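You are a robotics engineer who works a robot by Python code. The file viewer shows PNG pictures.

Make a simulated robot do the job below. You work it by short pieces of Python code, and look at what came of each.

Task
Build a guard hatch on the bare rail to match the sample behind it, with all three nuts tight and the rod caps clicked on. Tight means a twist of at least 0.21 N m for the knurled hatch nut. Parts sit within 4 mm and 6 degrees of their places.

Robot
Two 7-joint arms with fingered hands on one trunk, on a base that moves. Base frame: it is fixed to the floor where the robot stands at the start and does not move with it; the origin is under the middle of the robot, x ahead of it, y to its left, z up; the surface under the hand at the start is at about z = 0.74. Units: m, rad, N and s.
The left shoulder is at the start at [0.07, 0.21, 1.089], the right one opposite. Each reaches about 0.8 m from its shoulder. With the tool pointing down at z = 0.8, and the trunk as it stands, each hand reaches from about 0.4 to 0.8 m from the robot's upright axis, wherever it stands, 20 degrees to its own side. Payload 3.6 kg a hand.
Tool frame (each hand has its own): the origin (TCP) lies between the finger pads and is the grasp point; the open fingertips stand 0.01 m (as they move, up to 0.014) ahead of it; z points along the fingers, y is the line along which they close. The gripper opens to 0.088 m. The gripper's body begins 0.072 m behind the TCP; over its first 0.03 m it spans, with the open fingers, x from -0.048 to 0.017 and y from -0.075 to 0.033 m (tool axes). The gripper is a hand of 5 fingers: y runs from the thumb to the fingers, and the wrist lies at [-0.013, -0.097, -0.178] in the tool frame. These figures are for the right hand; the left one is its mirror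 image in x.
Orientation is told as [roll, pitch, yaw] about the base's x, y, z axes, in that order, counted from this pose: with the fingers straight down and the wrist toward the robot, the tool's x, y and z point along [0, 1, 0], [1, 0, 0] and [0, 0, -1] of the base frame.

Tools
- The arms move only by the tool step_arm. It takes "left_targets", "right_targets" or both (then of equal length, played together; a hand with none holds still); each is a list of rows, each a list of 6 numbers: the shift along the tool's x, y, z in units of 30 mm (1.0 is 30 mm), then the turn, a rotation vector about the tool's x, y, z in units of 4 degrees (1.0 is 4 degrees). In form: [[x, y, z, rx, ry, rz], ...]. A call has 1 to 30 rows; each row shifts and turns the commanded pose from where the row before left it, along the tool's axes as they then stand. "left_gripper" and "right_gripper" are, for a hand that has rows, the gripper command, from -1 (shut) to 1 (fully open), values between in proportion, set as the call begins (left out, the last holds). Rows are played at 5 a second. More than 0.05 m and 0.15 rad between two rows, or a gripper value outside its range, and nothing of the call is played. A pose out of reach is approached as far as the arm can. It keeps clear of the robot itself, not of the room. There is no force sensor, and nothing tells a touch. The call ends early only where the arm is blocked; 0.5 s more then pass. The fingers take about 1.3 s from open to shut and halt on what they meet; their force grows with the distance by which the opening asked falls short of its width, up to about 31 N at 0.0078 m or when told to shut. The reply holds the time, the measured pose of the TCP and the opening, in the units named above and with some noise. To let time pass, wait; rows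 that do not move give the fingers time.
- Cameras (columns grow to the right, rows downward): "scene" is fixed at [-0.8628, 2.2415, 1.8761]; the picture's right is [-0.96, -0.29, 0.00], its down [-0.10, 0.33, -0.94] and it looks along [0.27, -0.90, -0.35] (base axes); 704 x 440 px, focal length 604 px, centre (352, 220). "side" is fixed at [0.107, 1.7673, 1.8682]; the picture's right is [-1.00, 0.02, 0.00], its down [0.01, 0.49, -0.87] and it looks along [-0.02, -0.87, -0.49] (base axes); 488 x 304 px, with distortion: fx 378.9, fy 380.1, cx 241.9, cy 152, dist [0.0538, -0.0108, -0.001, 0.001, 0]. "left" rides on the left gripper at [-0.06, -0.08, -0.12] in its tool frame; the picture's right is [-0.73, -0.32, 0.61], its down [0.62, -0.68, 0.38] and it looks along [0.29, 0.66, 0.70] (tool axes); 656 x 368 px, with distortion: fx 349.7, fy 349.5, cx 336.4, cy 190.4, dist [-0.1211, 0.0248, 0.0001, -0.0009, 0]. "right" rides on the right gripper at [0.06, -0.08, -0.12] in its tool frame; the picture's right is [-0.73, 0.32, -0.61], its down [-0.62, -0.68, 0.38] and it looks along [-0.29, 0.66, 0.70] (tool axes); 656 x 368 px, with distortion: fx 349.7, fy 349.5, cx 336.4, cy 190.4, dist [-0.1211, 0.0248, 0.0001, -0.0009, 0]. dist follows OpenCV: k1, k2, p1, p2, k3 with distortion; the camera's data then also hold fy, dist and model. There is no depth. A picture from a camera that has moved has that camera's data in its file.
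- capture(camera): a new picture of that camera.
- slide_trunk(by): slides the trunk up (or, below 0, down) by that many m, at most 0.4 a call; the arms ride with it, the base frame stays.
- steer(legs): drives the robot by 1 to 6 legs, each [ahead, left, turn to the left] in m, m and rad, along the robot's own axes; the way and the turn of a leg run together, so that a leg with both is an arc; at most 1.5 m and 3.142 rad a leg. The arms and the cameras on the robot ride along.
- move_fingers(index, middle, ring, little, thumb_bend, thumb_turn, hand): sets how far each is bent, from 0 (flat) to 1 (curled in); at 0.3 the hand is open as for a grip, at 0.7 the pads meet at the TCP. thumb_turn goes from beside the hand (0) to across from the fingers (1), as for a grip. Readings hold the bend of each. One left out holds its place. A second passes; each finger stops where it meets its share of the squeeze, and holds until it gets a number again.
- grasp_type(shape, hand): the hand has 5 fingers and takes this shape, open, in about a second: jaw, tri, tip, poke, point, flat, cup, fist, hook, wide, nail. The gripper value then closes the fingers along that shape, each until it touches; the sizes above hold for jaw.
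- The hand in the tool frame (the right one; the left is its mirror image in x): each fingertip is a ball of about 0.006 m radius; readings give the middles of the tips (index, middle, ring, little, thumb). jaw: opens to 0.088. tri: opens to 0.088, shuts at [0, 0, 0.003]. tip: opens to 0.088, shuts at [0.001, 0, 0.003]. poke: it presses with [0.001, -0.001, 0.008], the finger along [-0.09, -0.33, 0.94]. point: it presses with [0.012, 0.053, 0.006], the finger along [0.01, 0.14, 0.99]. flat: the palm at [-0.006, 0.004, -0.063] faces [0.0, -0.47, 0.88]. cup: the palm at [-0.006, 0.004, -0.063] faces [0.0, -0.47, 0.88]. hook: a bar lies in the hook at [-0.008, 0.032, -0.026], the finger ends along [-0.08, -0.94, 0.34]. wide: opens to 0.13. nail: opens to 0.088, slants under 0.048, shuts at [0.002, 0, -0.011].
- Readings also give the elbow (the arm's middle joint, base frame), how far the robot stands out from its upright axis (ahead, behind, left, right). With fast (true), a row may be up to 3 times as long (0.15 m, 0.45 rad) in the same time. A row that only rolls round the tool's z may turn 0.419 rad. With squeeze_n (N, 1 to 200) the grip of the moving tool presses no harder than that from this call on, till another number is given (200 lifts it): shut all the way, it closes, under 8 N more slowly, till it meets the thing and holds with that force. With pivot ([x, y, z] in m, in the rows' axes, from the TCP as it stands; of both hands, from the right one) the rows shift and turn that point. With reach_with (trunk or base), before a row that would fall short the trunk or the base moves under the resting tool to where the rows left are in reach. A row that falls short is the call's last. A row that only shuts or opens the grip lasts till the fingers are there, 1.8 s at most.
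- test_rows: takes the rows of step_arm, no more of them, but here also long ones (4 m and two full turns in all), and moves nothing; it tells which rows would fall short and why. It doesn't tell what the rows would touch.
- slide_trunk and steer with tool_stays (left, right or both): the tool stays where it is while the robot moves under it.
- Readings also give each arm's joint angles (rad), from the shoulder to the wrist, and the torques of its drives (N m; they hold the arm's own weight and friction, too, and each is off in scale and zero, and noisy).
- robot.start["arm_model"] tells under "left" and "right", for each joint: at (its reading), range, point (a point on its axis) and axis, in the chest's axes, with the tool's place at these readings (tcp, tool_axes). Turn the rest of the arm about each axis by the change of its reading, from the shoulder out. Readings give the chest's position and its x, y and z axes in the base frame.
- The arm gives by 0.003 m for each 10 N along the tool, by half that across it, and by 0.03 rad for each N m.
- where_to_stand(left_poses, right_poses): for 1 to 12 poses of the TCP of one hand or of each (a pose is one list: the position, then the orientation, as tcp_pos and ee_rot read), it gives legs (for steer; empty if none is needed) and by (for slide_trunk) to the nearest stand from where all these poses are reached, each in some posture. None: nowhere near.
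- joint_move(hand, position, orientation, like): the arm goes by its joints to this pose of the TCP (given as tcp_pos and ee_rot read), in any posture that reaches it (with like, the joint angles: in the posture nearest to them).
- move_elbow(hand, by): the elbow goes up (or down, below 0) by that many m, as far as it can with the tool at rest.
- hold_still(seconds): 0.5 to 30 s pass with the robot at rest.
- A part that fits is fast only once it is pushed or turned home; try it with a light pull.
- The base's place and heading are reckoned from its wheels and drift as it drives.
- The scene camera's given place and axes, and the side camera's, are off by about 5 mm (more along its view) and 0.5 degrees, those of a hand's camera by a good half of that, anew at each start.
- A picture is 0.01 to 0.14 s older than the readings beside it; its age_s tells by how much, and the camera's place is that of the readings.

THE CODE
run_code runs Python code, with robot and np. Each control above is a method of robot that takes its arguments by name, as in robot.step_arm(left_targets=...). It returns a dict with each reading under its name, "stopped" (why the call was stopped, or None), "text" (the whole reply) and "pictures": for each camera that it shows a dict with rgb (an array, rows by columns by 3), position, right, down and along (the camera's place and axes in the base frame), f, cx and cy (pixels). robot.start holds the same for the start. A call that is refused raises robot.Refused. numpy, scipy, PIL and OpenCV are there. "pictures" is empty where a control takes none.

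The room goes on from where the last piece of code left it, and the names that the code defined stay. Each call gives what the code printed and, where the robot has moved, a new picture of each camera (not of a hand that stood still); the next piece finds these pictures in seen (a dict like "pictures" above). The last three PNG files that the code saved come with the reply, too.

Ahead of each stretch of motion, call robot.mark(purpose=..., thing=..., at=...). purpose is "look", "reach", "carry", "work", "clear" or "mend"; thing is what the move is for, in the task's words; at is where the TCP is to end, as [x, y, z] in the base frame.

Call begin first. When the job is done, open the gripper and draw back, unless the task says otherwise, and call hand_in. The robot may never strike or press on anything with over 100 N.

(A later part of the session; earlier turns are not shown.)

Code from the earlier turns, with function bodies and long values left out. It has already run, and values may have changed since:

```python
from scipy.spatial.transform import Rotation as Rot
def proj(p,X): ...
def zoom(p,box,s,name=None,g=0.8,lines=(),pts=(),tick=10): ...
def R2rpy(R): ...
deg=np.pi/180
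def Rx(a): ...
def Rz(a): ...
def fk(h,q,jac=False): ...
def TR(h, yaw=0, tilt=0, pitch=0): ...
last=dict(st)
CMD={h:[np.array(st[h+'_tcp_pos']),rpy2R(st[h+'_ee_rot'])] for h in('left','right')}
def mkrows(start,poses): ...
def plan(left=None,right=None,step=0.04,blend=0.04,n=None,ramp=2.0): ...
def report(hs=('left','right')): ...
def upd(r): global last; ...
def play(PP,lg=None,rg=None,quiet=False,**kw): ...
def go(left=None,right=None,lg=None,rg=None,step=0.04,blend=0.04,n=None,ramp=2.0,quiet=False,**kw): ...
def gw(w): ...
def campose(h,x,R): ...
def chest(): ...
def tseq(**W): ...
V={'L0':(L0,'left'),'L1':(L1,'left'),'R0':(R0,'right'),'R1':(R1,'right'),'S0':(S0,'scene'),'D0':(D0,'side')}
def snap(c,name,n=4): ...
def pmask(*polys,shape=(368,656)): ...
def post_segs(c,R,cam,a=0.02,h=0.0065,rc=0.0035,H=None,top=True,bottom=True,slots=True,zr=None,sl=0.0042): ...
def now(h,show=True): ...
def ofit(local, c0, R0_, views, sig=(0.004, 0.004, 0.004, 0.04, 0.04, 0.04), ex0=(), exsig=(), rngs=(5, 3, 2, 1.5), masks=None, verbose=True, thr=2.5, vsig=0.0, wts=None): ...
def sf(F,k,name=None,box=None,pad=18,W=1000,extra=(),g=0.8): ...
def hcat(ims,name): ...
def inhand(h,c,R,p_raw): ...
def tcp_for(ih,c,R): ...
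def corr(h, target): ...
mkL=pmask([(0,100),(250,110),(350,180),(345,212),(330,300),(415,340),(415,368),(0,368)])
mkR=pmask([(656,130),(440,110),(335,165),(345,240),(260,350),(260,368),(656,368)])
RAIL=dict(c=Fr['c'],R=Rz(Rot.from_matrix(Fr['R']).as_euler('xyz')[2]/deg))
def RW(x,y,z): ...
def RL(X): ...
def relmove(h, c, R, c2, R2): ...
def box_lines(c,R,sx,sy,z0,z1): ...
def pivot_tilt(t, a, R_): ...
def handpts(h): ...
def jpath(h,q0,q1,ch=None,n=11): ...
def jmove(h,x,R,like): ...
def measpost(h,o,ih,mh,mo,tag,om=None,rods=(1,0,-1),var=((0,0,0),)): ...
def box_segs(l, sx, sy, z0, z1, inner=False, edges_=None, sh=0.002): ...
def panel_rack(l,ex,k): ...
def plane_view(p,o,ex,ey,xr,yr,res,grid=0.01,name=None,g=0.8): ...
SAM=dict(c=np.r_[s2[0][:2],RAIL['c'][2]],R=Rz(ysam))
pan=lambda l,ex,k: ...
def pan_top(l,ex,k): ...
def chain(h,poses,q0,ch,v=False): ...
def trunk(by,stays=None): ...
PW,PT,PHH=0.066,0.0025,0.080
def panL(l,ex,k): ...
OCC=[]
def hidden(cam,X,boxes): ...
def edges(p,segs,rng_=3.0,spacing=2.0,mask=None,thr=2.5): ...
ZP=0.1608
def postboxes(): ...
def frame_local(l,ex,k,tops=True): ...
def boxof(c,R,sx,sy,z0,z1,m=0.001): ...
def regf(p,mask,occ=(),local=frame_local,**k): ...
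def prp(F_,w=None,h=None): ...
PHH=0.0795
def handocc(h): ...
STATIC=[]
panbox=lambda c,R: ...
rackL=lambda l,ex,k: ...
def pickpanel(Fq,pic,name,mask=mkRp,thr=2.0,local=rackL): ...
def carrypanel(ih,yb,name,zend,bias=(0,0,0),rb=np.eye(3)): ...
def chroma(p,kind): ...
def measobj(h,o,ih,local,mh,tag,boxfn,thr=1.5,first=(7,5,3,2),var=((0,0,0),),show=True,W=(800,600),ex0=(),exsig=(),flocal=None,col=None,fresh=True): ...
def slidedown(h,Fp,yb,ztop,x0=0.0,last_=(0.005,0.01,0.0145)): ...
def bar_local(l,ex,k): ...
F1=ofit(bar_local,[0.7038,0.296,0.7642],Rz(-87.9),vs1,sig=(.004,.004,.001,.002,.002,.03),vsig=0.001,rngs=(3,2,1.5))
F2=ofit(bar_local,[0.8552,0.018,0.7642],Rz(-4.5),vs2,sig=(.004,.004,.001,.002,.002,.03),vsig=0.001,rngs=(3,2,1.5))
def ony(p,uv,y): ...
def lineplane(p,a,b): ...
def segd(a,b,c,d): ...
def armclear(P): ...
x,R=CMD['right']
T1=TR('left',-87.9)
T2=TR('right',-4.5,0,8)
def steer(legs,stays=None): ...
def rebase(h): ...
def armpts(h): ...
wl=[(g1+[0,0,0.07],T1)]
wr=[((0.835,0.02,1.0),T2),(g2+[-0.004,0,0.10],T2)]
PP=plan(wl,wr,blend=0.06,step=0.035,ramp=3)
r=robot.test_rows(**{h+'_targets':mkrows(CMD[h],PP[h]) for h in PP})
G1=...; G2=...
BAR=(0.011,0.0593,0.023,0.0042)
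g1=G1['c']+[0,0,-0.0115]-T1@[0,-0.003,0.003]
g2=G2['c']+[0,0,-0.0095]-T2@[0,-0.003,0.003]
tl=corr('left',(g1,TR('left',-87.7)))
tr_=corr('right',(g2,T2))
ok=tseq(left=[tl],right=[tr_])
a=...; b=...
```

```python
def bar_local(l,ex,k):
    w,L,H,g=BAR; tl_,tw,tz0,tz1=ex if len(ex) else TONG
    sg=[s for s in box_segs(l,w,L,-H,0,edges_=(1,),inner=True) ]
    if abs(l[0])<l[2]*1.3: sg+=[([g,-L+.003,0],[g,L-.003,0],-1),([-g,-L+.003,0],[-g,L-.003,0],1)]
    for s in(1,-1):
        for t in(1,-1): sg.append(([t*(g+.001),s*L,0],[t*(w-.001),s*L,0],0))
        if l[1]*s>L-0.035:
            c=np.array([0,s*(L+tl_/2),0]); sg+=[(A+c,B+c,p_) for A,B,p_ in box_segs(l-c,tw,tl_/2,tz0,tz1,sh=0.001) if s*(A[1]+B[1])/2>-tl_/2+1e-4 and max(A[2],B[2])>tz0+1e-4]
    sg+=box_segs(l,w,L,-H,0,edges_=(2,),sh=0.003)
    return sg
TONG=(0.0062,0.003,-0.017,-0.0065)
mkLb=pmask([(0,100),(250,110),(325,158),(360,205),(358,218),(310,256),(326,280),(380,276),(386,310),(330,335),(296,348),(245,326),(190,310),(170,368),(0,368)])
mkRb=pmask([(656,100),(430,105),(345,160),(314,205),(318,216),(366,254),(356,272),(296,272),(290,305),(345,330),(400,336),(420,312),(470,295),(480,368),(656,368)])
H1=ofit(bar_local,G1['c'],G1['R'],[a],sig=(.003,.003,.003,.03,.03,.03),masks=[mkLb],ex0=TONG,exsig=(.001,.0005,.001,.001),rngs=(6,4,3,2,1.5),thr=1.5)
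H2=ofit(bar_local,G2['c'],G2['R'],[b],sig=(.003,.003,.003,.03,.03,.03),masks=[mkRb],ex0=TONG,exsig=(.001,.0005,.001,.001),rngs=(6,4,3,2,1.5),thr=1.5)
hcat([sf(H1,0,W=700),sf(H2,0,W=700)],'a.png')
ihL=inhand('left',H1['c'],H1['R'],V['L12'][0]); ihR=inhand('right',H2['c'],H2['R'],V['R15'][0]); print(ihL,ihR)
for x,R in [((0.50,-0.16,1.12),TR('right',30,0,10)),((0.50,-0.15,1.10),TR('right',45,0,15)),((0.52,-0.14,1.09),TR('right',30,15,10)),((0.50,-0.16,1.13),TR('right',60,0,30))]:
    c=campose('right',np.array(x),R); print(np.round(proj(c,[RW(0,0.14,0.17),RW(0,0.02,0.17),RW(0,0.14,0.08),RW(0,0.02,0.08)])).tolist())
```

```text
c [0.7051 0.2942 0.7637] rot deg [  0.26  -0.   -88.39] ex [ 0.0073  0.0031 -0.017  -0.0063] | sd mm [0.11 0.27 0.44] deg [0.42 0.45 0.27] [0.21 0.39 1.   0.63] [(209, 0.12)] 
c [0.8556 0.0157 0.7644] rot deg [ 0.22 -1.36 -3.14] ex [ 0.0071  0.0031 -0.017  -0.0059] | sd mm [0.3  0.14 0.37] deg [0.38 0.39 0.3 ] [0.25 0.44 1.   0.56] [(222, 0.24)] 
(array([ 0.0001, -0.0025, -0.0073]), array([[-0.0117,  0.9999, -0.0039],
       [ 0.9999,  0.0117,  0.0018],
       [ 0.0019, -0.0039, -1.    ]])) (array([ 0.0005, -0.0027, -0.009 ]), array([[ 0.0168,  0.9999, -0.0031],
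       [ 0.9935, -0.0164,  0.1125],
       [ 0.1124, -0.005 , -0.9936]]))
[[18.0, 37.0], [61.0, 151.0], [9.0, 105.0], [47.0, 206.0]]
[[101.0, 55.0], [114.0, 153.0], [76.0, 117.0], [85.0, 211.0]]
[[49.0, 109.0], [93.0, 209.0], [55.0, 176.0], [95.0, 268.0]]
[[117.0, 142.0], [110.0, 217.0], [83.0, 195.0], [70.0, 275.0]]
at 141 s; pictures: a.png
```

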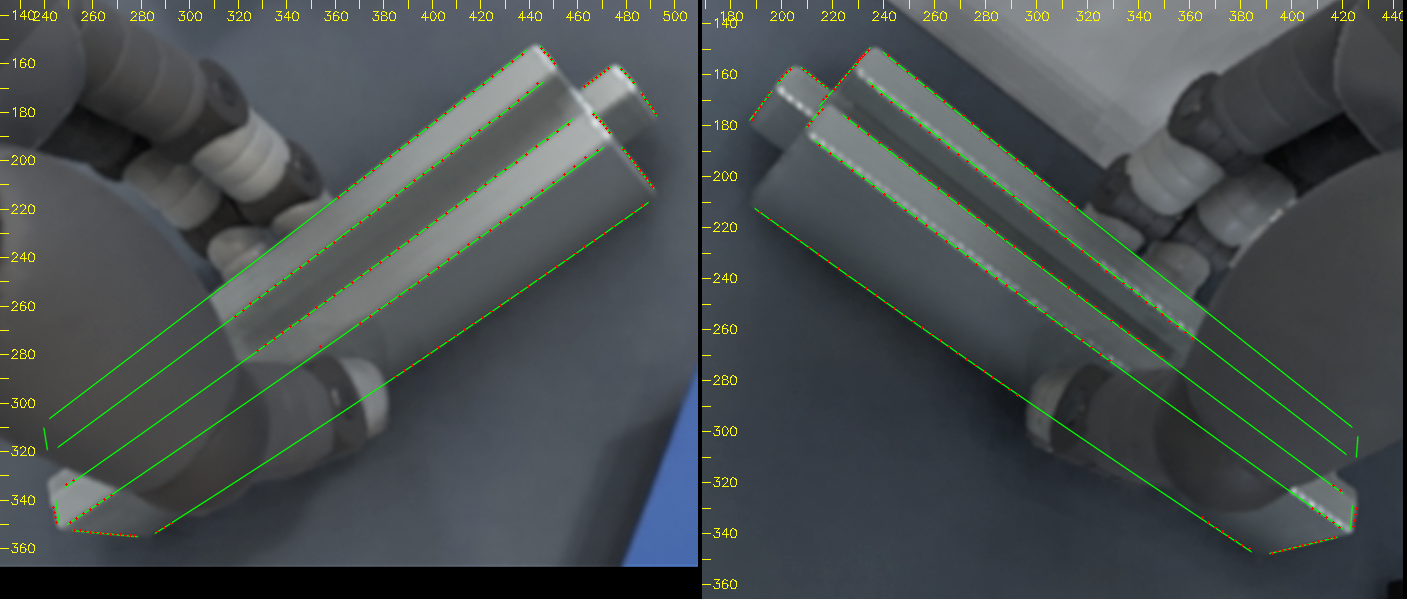

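```python
TONG=(0.0072,0.0031,-0.017,-0.0062)
xl,Rl=CMD['left']; xr,Rr=CMD['right']
wl=[(xl+[0,0,0.08],Rl),((0.715,0.26,1.08),TR('left',-20))]
wr=[(xr+[-0.005,0,0.08],Rr),((0.83,0.02,1.0),Rr),((0.78,-0.02,1.10),TR('right',10,0,10))]
PP=plan(wl,wr,blend=0.06,step=0.04,ramp=3); r=robot.test_rows(**{h+'_targets':mkrows(CMD[h],PP[h]) for h in PP}); print(len(PP['right']),r['text'][:200])
if r['text'].startswith('every'):
    robot.mark(purpose='carry',thing='cross bars',at=RW(0,0.08,0.083).tolist())
    play(PP); print(armclear(armpts('right')))
    if last['left_width']>0.008 and last['right_width']>0.008:
        steer([[-0.25,-0.05,0.0]])
        for h in CMD: rebase(h)
        a=snap('left','L13'); b=snap('right','R16')
        ar,Fa=regf(a,mkLb,STATIC,sig=(.005,.005,.002,.001,.001,.005),rngs=(8,5,3,2,1.5))
        sf(Fa,0,'a.png',W=1100,box=(300,100,656,368))
```

```text
15 every row is in reach
left fingertips at the last pose, as now bent (base frame): [[0.723, 0.248, 1.076], [0.729, 0.262, 1.077], [0.716, 0.282, 1.131], [0.718, 0.29, 1.136], [0.698, 0.266, 1.077]]
rig
t 145.0 chest [0.2535, 0.0487, 1.2728]
left pos [0.7126 0.2587 1.0796] rpy [  0.2   0.1 -20.3] w 0.0138 | meas-cmd mm [-2.4 -1.3 -0.4] deg [ 0.18 -0.01 -0.28] q [1.871, 1.218, -1.955, 2.272, 1.098, -0.956, 0.867] elb [0.451, 0.5371, 1.3021]
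right pos [ 0.7763 -0.0214  1.1009] rpy [-0.2 -9.7 10. ] w 0.0127 | meas-cmd mm [-3.7 -1.4  0.9] deg [-0.22  0.28 -0.06] q [1.82, 0.661, -1.894, 2.096, 0.808, -1.15, 1.511] elb [0.5727, -0.3296, 1.3288]
[np.float64(0.28), np.float64(0.296)]
t 147.3 base [-0.0092 -0.0069 -0.008 ] chest [-0.0045, -0.0009, 1.2721]
left pos [0.4537 0.2083 1.0806] rpy [  0.1  -0.2 -20.5] w 0.0138 | meas-cmd mm [-5.3  6.3  0.6] deg [ 0.03 -0.25 -0.05] q [1.871, 1.216, -1.955, 2.271, 1.096, -0.956, 0.869] elb [0.195, 0.4858, 1.2993]
right pos [ 0.5176 -0.0721  1.1002] rpy [ 0.  -9.9  9.7] w 0.0127 | meas-cmd mm [-4.1  6.4  0.2] deg [-0.01  0.09  0.2 ] q [1.82, 0.661, -1.894, 2.098, 0.808, -1.15, 1.513] elb [0.3152, -0.3778, 1.3281]
c [ 0.4771 -0.0099  0.7856] rot deg [ 0.01 -0.01 -0.03] ex [] | sd mm [0.17 0.22 0.45] deg [0.05 0.05 0.09] [] [(577, 0.37)]
at 147 s; pictures: scene, right, left, side, a.png
```

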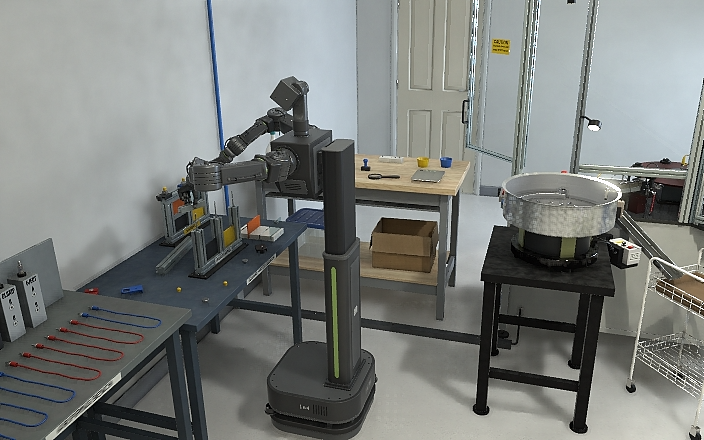

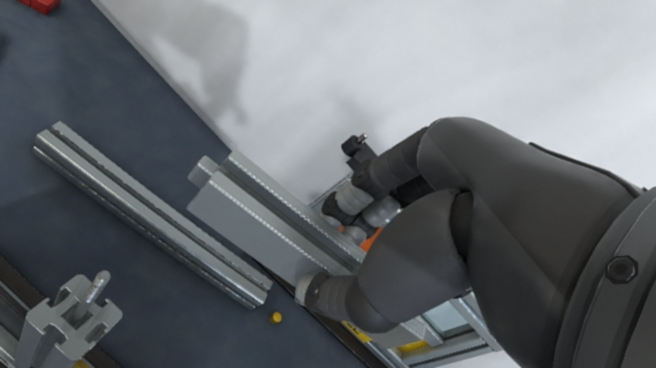

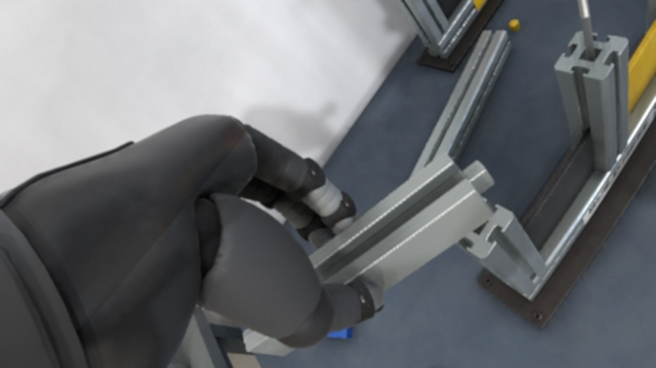

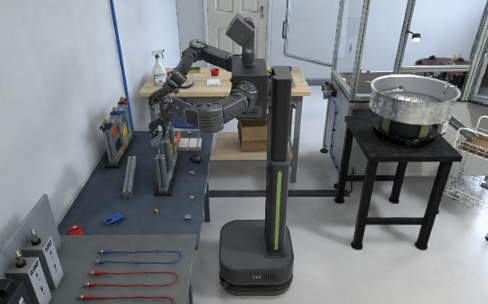

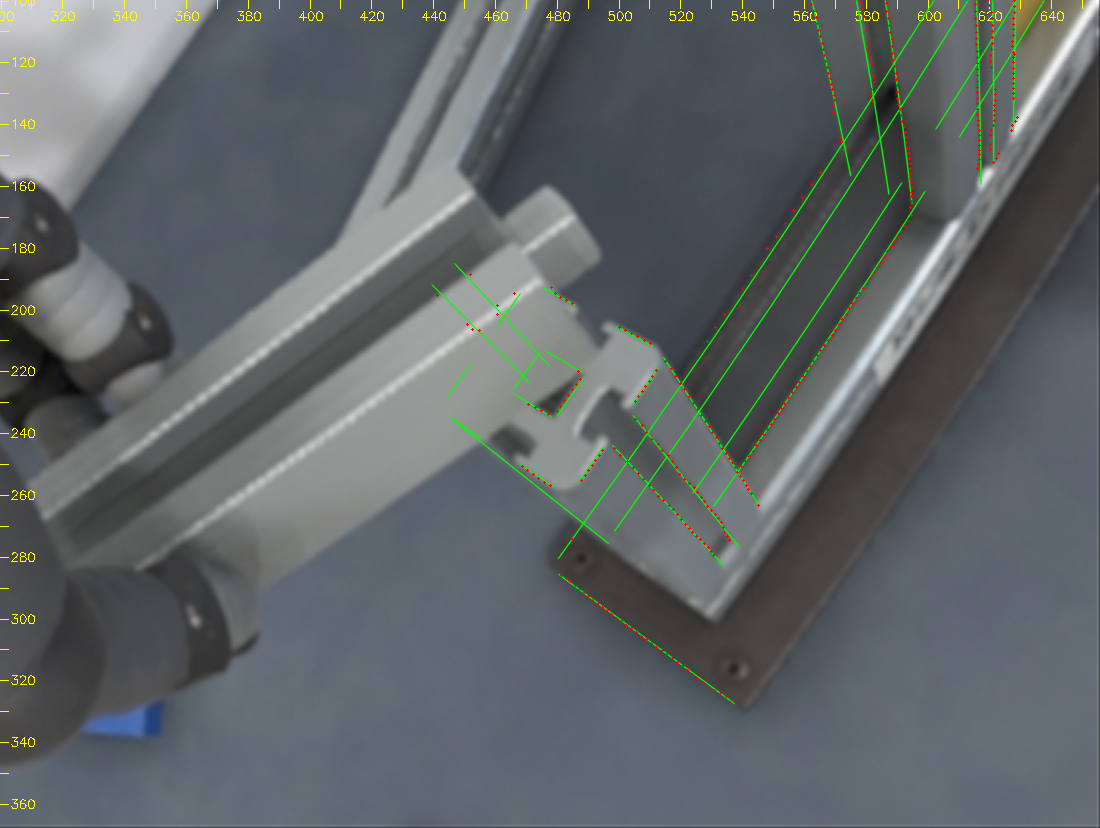

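```python
RAIL0=dict(c=RAIL['c'].copy(),R=RAIL['R'].copy()); SAM0=dict(SAM)
def W0(X): return RAIL['c']+RAIL['R']@RAIL0['R'].T@(np.array(X,float)-RAIL0['c'])
def RW0(R): return RAIL['R']@RAIL0['R'].T@R
PLACED=[((0,0.08,0.072),PT,PW,-PHH,0),((0,-0.08,0.072),PT,PW,-PHH,0)]
def restatic():
    STATIC[:]=[boxof(RW(*c),RAIL['R'],sx,sy,z0,z1,0) for c,sx,sy,z0,z1 in PLACED]
    SAM.update(c=W0(SAM0['c']),R=RW0(SAM0['R']))
def setrail(views,masks,occ=(),local=None,sig=(.006,.006,.0005,.0003,.0003,.012),rngs=(8,5,3,2,1.5)):
    OCC[:]=postboxes()+STATIC+list(occ)
    F_=ofit(local or frame_local,RAIL['c'],RAIL['R'],views,masks=masks,sig=sig,rngs=rngs,vsig=0.0012); OCC[:]=[]
    RAIL['c']=np.r_[F_['c'][:2],RAIL0['c'][2]]; RAIL['R']=Rz(Rot.from_matrix(F_['R']).as_euler('xyz')[2]/deg); restatic(); return F_
barbox=lambda c,R:boxof(c,R,BAR[0],BAR[1]+0.007,-BAR[2],0)
xl,Rl=now('left'); xr,Rr=now('right')
H1=ofit(bar_local,xl+Rl@ihL[0],Rl@ihL[1],[a],sig=(.003,.003,.003,.04,.04,.04),masks=[mkLb],rngs=(6,4,3,2,1.5),thr=1.5)
H2=ofit(bar_local,xr+Rr@ihR[0],Rr@ihR[1],[b],sig=(.003,.003,.003,.04,.04,.04),masks=[mkRb],rngs=(6,4,3,2,1.5),thr=1.5)
ihL=inhand('left',H1['c'],H1['R'],V['L13'][0]); ihR=inhand('right',H2['c'],H2['R'],V['R16'][0]); print(ihL[0],ihR[0])
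Fa=setrail([a,b],[mkLb,mkRb],[barbox(H1['c'],H1['R']),barbox(H2['c'],H2['R'])])
tg=tcp_for(ihL,RW(0,0.08,ZP+BAR[2]+0.008),RAIL['R']); tg=corr('left',tg); print(tg[0],R2rpy(tg[1])/deg)
wl=[((tg[0][0],tg[0][1],1.08),tg[1]),tg]
wr=[((0.50,-0.15,1.10),TR('right',45,0,15))]
PP=plan(wl,wr,blend=0.03,step=0.03,ramp=2.5); r=robot.test_rows(**{h+'_targets':mkrows(CMD[h],PP[h]) for h in PP}); print(len(PP['right']),r['text'][:100])
print([np.round(p[0],3).tolist() for p in PP['left']])
tseq(left=[wl[0],tg,(tg[0]+[0,0,-0.1],tg[1])])
```

```text
left cam-implied [0.454  0.2077 1.0804] -cmd mm [0. 0. 0.] deg [ 0.06 -0.11  0.  ]
right cam-implied [ 0.5168 -0.0725  1.1017] -cmd mm [0. 0. 0.] deg [-0.12  0.11  0.22]
c [0.4513 0.2082 1.0875] rot deg [  0.09   1.33 -21.22] ex [] | sd mm [0.21 0.16 0.4 ] deg [0.39 0.35 0.23] [] [(206, 0.18)] 
c [ 0.513  -0.0721  1.1096] rot deg [-0.58 -3.22 10.03] ex [] | sd mm [0.3  0.12 0.35] deg [0.36 0.38 0.3 ] [] [(222, 0.26)] 
[-0.0004 -0.0027 -0.0071] [ 0.001  -0.0023 -0.0084]
c [ 0.4761 -0.0091  0.7884] rot deg [ 0.  -0.   0.1] ex [] | sd mm [0.85 0.85 0.45] deg [0.02 0.02 0.08] [] [(568, 0.36), (210, 0.36)] ('voff', array([ 0.8, -0.5, -2.1, -0.9,  0.4,  1.6]))
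[0.4788 0.0714 0.9732] [-0.0723 -1.3028  0.8622]
11 every row is in reach
left fingertips at the last pose, as now bent (base frame): [[0.493, 0.064, 0.
[[0.455, 0.202, 1.08], [0.458, 0.185, 1.08], [0.463, 0.157, 1.08], [0.468, 0.129, 1.08], [0.473, 0.101, 1.08], [0.477, 0.08, 1.073], [0.479, 0.071, 1.053], [0.479, 0.071, 1.025], [0.479, 0.071, 0.996], [0.479, 0.071, 0.979], [0.479, 0.071, 0.973]]
every row is in reach
at 147 s; pictures: scene, side
```

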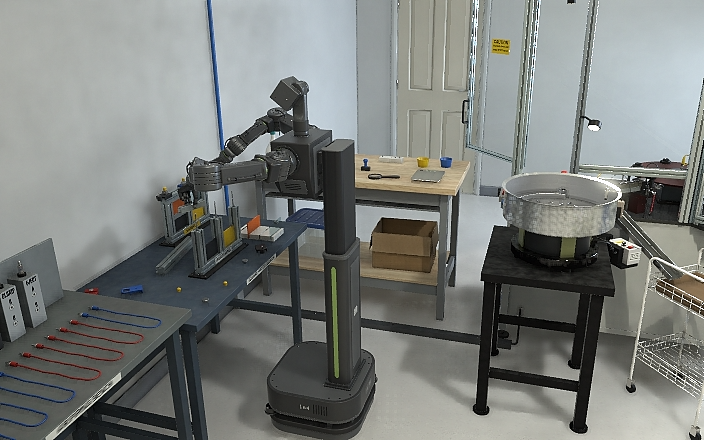

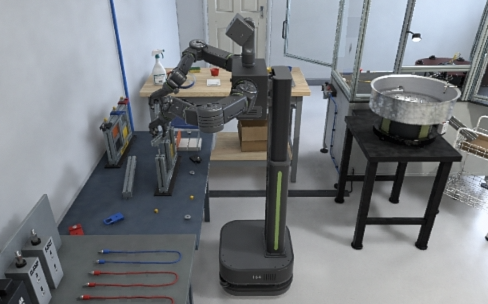

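```python
robot.mark(purpose='carry',thing='left cross bar',at=RW(0,0.08,0.083).tolist())
play(PP)
mkRobs=mkRb|pmask([(180,205),(200,150),(240,140),(430,300),(430,355),(380,355)])
_mkR,_mkL=mkR,mkL
mkR=mkRobs
def prb(F_): print('ends mm: L',np.round(RL(F_['c']+F_['R']@[0,BAR[1],-BAR[2]])*1e3,1),'R',np.round(RL(F_['c']+F_['R']@[0,-BAR[1],-BAR[2]])*1e3,1),'top',np.round(RL(F_['c'])*1e3,1),'rot',np.round(Rot.from_matrix(RAIL['R'].T@F_['R']).as_euler('xyz')/deg,2))
Fb,ihL=measobj('left','right',ihL,bar_local,mkLb,'c1',barbox,first=(5,3,2),W=(750,600)); prb(Fb)
hcat([sf(Fb['reg'][0],0,W=800,box=(200,60,656,368)),sf(Fb['reg'][1],0,W=600)],'b.png')
```

```text
t 150.7 chest [-0.0046, -0.0023, 1.2722]
left pos [0.4813 0.0709 0.9719] rpy [ 0.4 -1.7  0.6] w 0.0136 | meas-cmd mm [ 2.5 -0.5 -1.3] deg [ 0.48 -0.35 -0.28] q [1.688, 0.517, -2.133, 2.059, 0.679, -1.196, 1.888] elb [0.344, 0.3367, 1.2937]
right pos [ 0.5009 -0.1507  1.0998] rpy [  0.2 -14.6  45.3] w 0.0125 | meas-cmd mm [ 0.9 -0.7 -0.2] deg [-0.12  0.43  0.38] q [1.991, 1.058, -2.157, 2.082, 1.333, -0.405, 0.387] elb [0.221, -0.4703, 1.3235]
left cam-implied [0.4808 0.07   0.9721] -cmd mm [ 1.9 -1.4 -1.1] deg [ 0.25 -0.27 -0.15]
scores [185]
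c [ 0.4766 -0.011   0.7863] rot deg [ 0.07  0.02 -0.05] ex [] | sd mm [0.17 0.13 0.29] deg [0.04 0.04 0.06] [] [(522, 0.39)] 
c [ 0.4758 -0.0091  0.7892] rot deg [ 0.03  0.05 -0.17] ex [] | sd mm [0.19 0.29 0.48] deg [0.06 0.05 0.07] [] [(446, 0.41)] 
c [0.477  0.0717 0.9812] rot deg [ 0.61 -0.16  1.08] ex [] | sd mm [0.41 0.46 0.55] deg [0.34 0.32 0.21] [] [(212, 0.17), (71, 0.3)] ('voff', array([ 0.1, -0.2, -0. , -0.1,  0.2,  0. ]))
in hand change [-0.1 -0.   0.1] [ 0.   0.5 -1. ]
ends mm: L [  0.1 140.4 170.3] R [  2.1  21.8 169.1] top [  1.   80.8 192.7] rot [ 0.61 -0.16  0.99]
at 151 s; pictures: scene, right, left, side, a.png, b.png
```

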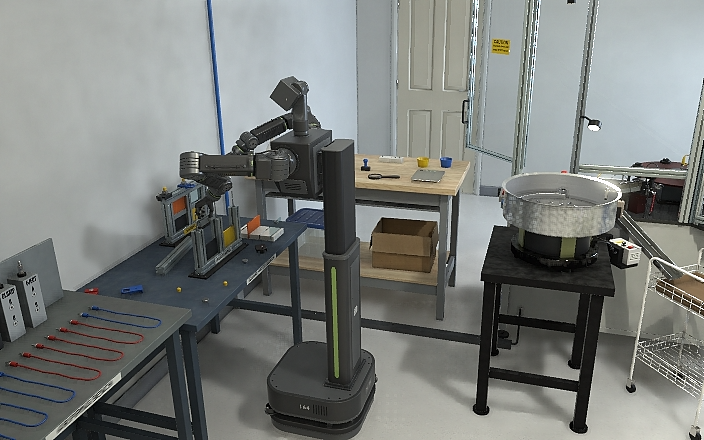

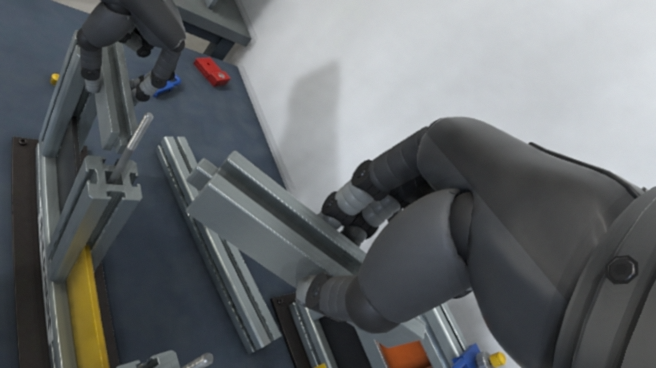

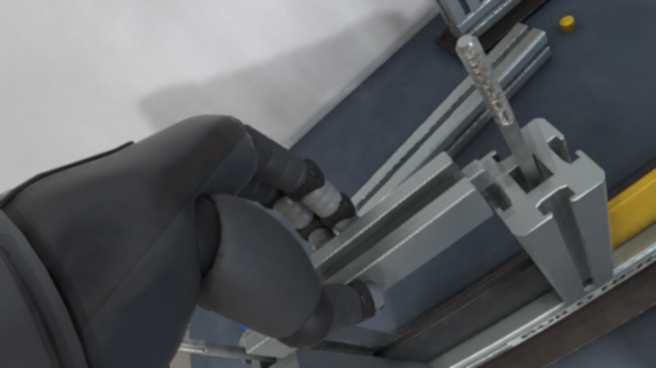

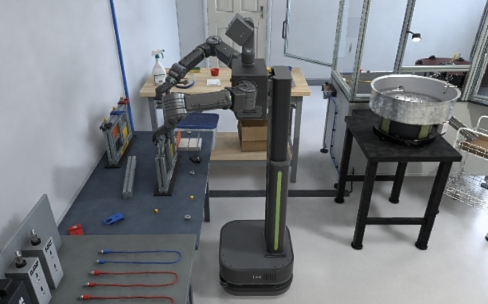

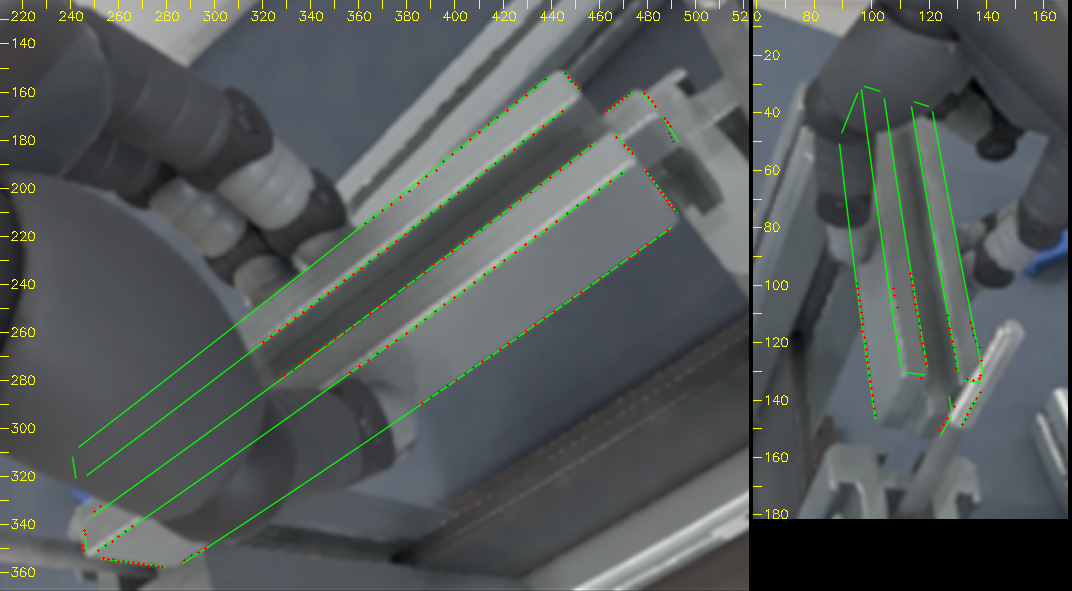

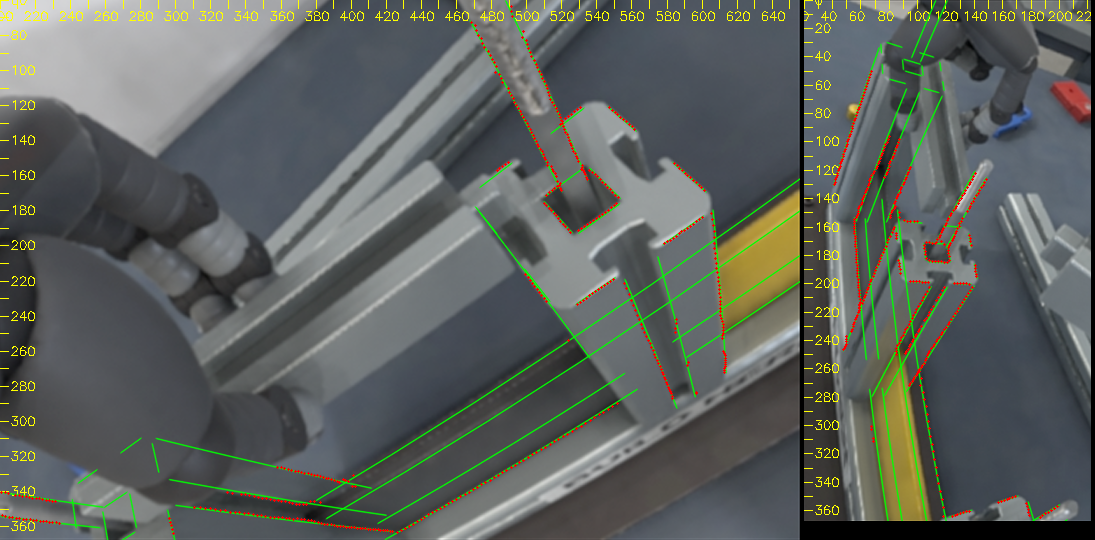

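```python
t1=relmove('left',Fb['c'],Fb['R'],RW(0,0.08,ZP+BAR[2]+0.0025),RAIL['R'])
go([t1],n=3)
Fb,ihL=measobj('left','right',ihL,bar_local,mkLb,'c2',barbox,first=(4,3,2),W=(750,600)); prb(Fb)
```

```text
t 151.7 chest [-0.0046, -0.0024, 1.2722]
left pos [0.4795 0.0696 0.9672] rpy [-0.2 -1.3  0.1] w 0.0136 | meas-cmd mm [ 1.7 -0.9  0.4] deg [ 0.45 -0.12  0.24] q [1.676, 0.522, -2.135, 2.054, 0.667, -1.178, 1.887] elb [0.3438, 0.34, 1.2866]
left cam-implied [0.4802 0.0711 0.9665] -cmd mm [ 2.4  0.6 -0.3] deg [ 0.39 -0.1   0.24]
scores [180]
c [ 0.4769 -0.009   0.7856] rot deg [ 0.12  0.01 -0.08] ex [] | sd mm [0.2  0.14 0.34] deg [0.04 0.04 0.07] [] [(568, 0.46)] 
c [ 0.4758 -0.0092  0.7893] rot deg [ 0.03  0.05 -0.14] ex [] | sd mm [0.19 0.29 0.48] deg [0.05 0.05 0.07] [] [(419, 0.44)] 
c [0.4763 0.0708 0.9761] rot deg [0.1  0.14 0.42] ex [] | sd mm [0.41 0.47 0.57] deg [0.36 0.31 0.21] [] [(208, 0.18), (78, 0.28)] ('voff', array([ 0. ,  0.1,  0.1, -0. , -0.1, -0.2]))
in hand change [ 0.  0. -0.] [-0.1  0.   0.1]
ends mm: L [ -0.1 139.2 164.8] R [  0.6  20.6 164.6] top [  0.3  79.9 187.7] rot [0.1  0.14 0.32]
at 152 s; pictures: scene, left, side, a.png
```

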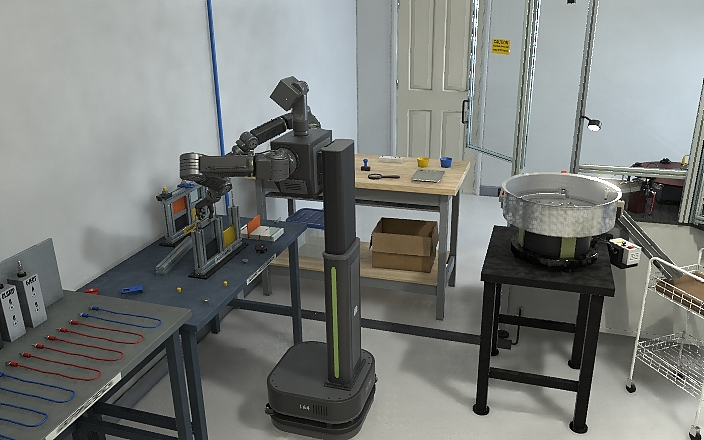

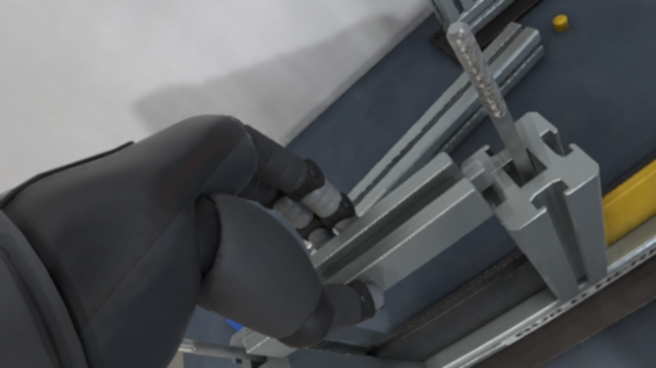

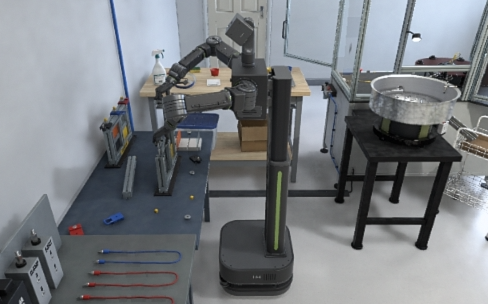

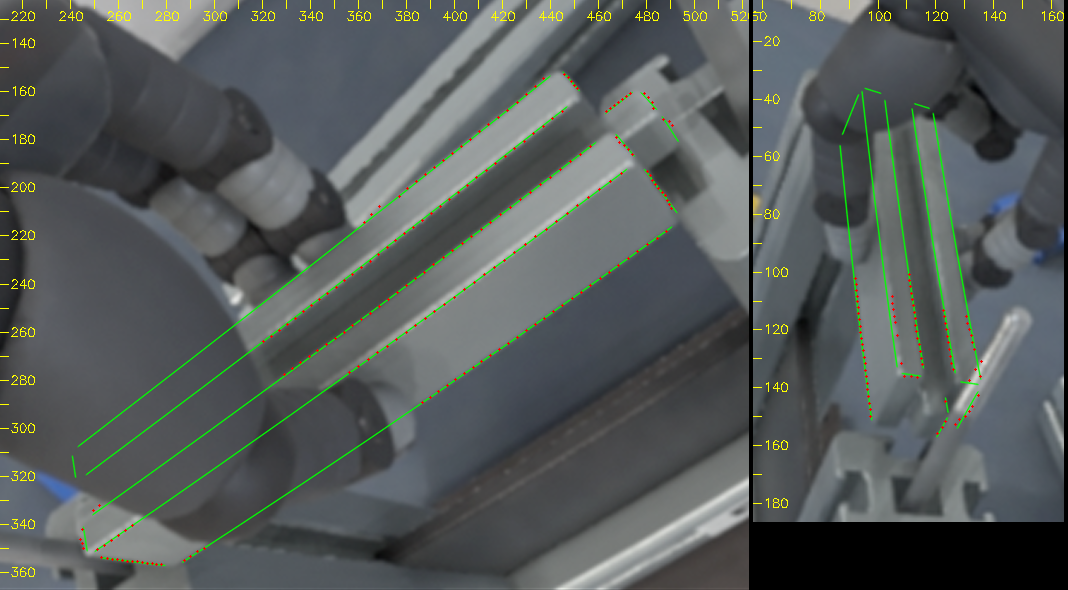

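```python
t1=relmove('left',Fb['c'],Fb['R'],RW(0,0.08,RL(Fb['c'])[2]),RAIL['R'])
play({'left':[(t1[0]+[0,0,-d],t1[1]) for d in(0.002,0.005,0.009,0.013,0.017)]})
Fb,ihL=measobj('left','right',ihL,bar_local,mkLb,'c3',barbox,first=(6,4,3,2),W=(750,600)); prb(Fb)
```

```text
t 153.1 chest [-0.0047, -0.0025, 1.2722]
left pos [0.4796 0.0709 0.9507] rpy [-0.6 -1.3 -0.3] w 0.0136 | meas-cmd mm [2.1 0.4 0.9] deg [ 0.2  -0.03  0.09] q [1.634, 0.518, -2.142, 2.032, 0.621, -1.161, 1.895] elb [0.3416, 0.3371, 1.2742]
left cam-implied [0.4796 0.07   0.951 ] -cmd mm [ 2.1 -0.5  1.2] deg [0.18 0.01 0.1 ]
scores [56]
c [ 0.476  -0.0098  0.7867] rot deg [ 0.05  0.05 -0.08] ex [] | sd mm [0.15 0.12 0.22] deg [0.04 0.04 0.06] [] [(516, 0.42)] 
c [ 0.476  -0.0091  0.7881] rot deg [ 0.03  0.04 -0.04] ex [] | sd mm [0.2  0.3  0.54] deg [0.05 0.05 0.07] [] [(389, 0.38)] 
c [0.4755 0.0702 0.9591] rot deg [-2.73 -0.54 -0.53] ex [] | sd mm [0.52 0.5  0.9 ] deg [0.55 0.74 0.37] [] [(104, 0.44), (60, 0.75)] ('voff', array([ 0.3,  0. ,  0.2, -0.3, -0. , -0.2]))
in hand change [-0.3 -0.8  0.4] [-0.6 -2.6  0.5]
ends mm: L [  0.3 137.4 144.8] R [ -1.   19.  150.5] top [ -0.5  79.3 170.6] rot [-2.73 -0.54 -0.63]
at 153 s; pictures: scene, left, side, a.png
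```

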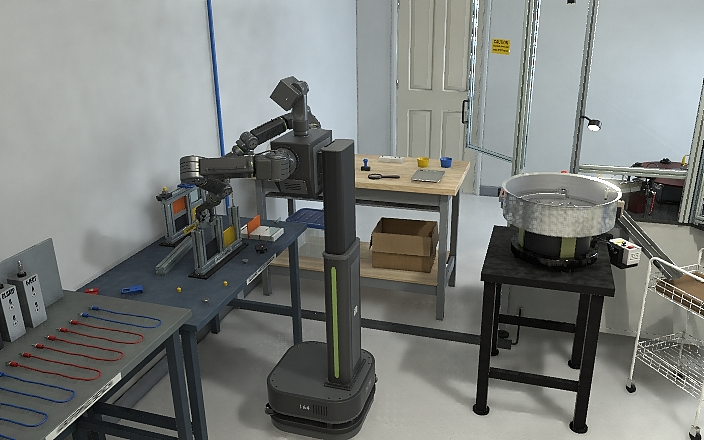

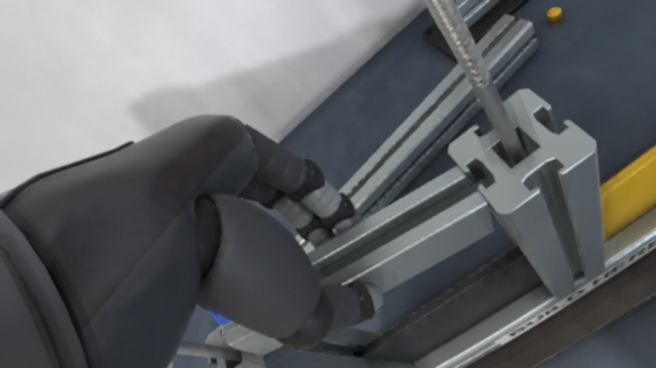

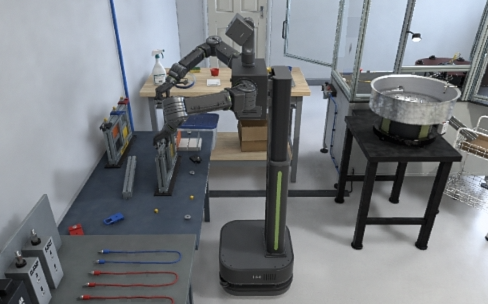

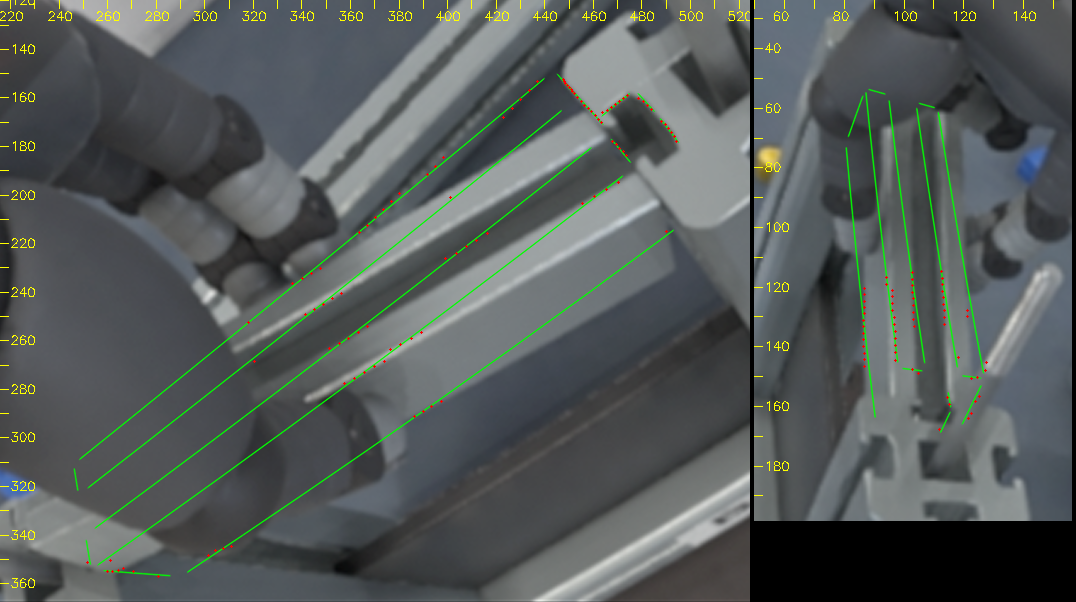

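```python
ihL0=(np.array([-0.0004,-0.0027,-0.0071]),inhand('left',H1['c'],H1['R'],V['L13'][0])[1])
mkLb2=pmask([(0,100),(250,110),(325,158),(360,205),(358,218),(310,256),(326,280),(380,276),(386,310),(330,335),(296,348),(235,322),(190,310),(170,368),(0,368)])
Fb,ihL=measobj('left','right',ihL0,bar_local,mkLb2,'c3',barbox,first=(5,3,2),W=(850,550),fresh=False,var=[(0,a_,b_) for a_ in(8,11,14) for b_ in(-2,2)]); prb(Fb)
for s in(1,-1): print('tongue',s,np.round(RL(Fb['c']+Fb['R']@[0,s*0.0665,-0.017])*1e3,1))
hcat([zoom(Fb['views'][0],(170,290,310,368),7,g=0.6),zoom(Fb['views'][1],(60,0,150,90),5)],'b.png')
```

```text
scores [169, 170, 174, 178, 168, 176]
c [ 0.476  -0.0099  0.7868] rot deg [ 0.03  0.05 -0.06] ex [] | sd mm [0.16 0.12 0.23] deg [0.04 0.04 0.06] [] [(545, 0.48)] 
c [ 0.476  -0.0091  0.7881] rot deg [ 0.03  0.04 -0.04] ex [] | sd mm [0.19 0.3  0.53] deg [0.05 0.05 0.07] [] [(387, 0.37)] 
c [0.4767 0.0691 0.9596] rot deg [11.35  0.22 -0.73] ex [] | sd mm [0.4  0.53 0.59] deg [0.5  0.3  0.27] [] [(205, 0.16), (94, 0.11)] ('voff', array([-0.2,  0.1,  0. ,  0.2, -0.1, -0. ]))
in hand change [-1.5  0.   0. ] [ 0.  12.   0.1]
ends mm: L [  1.5 140.9 160.3] R [ -0.2  24.6 136.9] top [  0.7  78.2 171.1] rot [11.35  0.22 -0.83]
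tongue 1 [  1.7 146.7 167.6]
tongue -1 [ -0.3  16.4 141.4]
at 153 s; pictures: a.png, b.png
```

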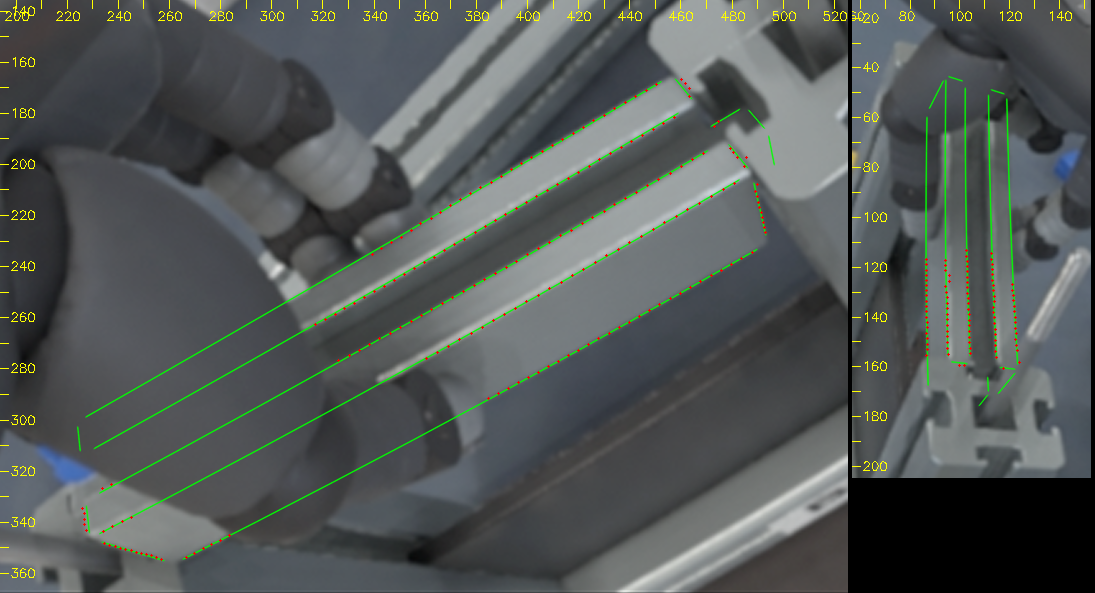

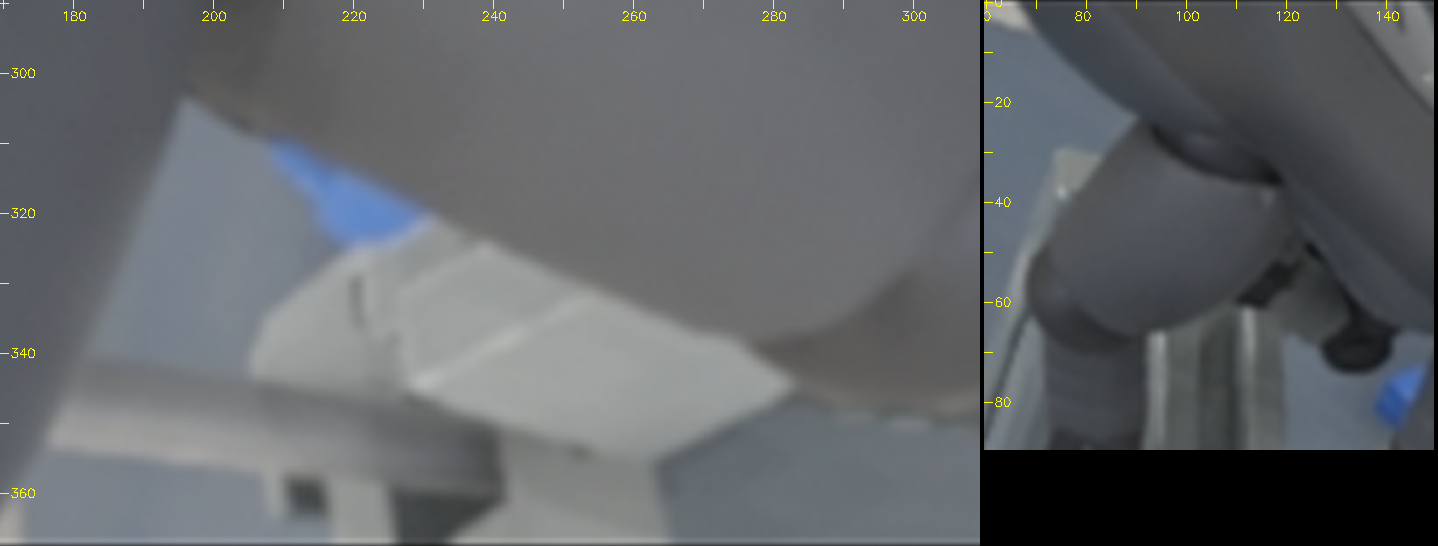

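```python
def barpose(edge,roll,yb_sign=1):
    R=RAIL['R']@Rx(roll); return RW(*edge)-R@[0,yb_sign*BAR[1],-BAR[2]],R
tA=relmove('left',Fb['c'],Fb['R'],*barpose((0.0008,0.1402,0.162),6))
tB=relmove('left',Fb['c'],Fb['R'],*barpose((0,0.1383,0.1622),1.8))
robot.mark(purpose='mend',thing='left cross bar',at=tB[0].tolist())
go([tA,tB],n=5,blend=0.01)
Fb,ihL=measobj('left','right',ihL,bar_local,mkLb2,'c4',barbox,first=(5,3,2),W=(850,550),var=[(0,0,0),(0,-3,0),(0,3,0)]); prb(Fb)
def postfit(views,masks,i,occ=()):
    OCC[:]=[b for k,b in enumerate(postboxes()) if k!=1-i]+STATIC+list(occ)
    F_=ofit(lambda l,ex,k:post_segs(np.zeros(3),np.eye(3),l,bottom=False),RW(0,0.16*i,ZP),RAIL['R'],views,masks=masks,sig=(.002,.002,.0003,.015,.015,.04),rngs=(3,2,1.5),vsig=0.0003,verbose=False); OCC[:]=[]
    print('post',i,np.round((RL(F_['c'])-[0,0.16*i,ZP])*1e3,1),np.round(Rot.from_matrix(RAIL['R'].T@F_['R']).as_euler('xyz')/deg,2),'sd',np.round(np.sqrt(np.diag(F_['cov']))[:2]*1e3,2)); return F_
for i in(1,0): postfit(Fb['views'],[mkLb2,mkR],i,[barbox(Fb['c'],Fb['R'])]+handocc('left'))
```

```text
t 154.6 chest [-0.0047, -0.0023, 1.2722]
left pos [0.4791 0.0689 0.9602] rpy [-10.3  -1.6   0.6] w 0.0137 | meas-cmd mm [ 2.3 -0.1 -1.7] deg [ 0.07 -0.17 -0.07] q [1.606, 0.637, -2.1, 2.079, 0.543, -1.047, 1.951] elb [0.3279, 0.3684, 1.2663]
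left cam-implied [0.4795 0.0694 0.9601] -cmd mm [ 2.7  0.4 -1.8] deg [ 0.23 -0.13  0.02]
scores [179, 193, 30]
c [ 0.4768 -0.0096  0.7856] rot deg [ 0.12 -0.02 -0.09] ex [] | sd mm [0.16 0.13 0.22] deg [0.04 0.04 0.06] [] [(517, 0.46)] 
c [ 0.4758 -0.0093  0.7894] rot deg [ 0.03  0.05 -0.1 ] ex [] | sd mm [0.19 0.29 0.49] deg [0.06 0.05 0.07] [] [(406, 0.47)] 
c [0.4759 0.0707 0.9695] rot deg [-6.35 -0.25 -0.02] ex [] | sd mm [0.41 0.47 0.55] deg [0.37 0.31 0.21] [] [(216, 0.18), (73, 0.28)] ('voff', array([-0.1,  0.1,  0.1,  0.1, -0.1, -0.1]))
in hand change [1.2 0.  0.3] [-0.  -8.1 -0.1]
ends mm: L [  0.2 136.2 151.6] R [ -0.1  18.3 164.7] top [ -0.1  79.8 181. ] rot [-6.35 -0.25 -0.12]
post 1 [ 0.7 -0.6 -0. ] [-0.07  0.25 -0.95] sd [0.86 1.85]
post 0 [-0.1  0.3 -0. ] [ 0.42 -0.11 -1.29] sd [0.37 0.47]
at 155 s; pictures: scene, left, side, a.png
```

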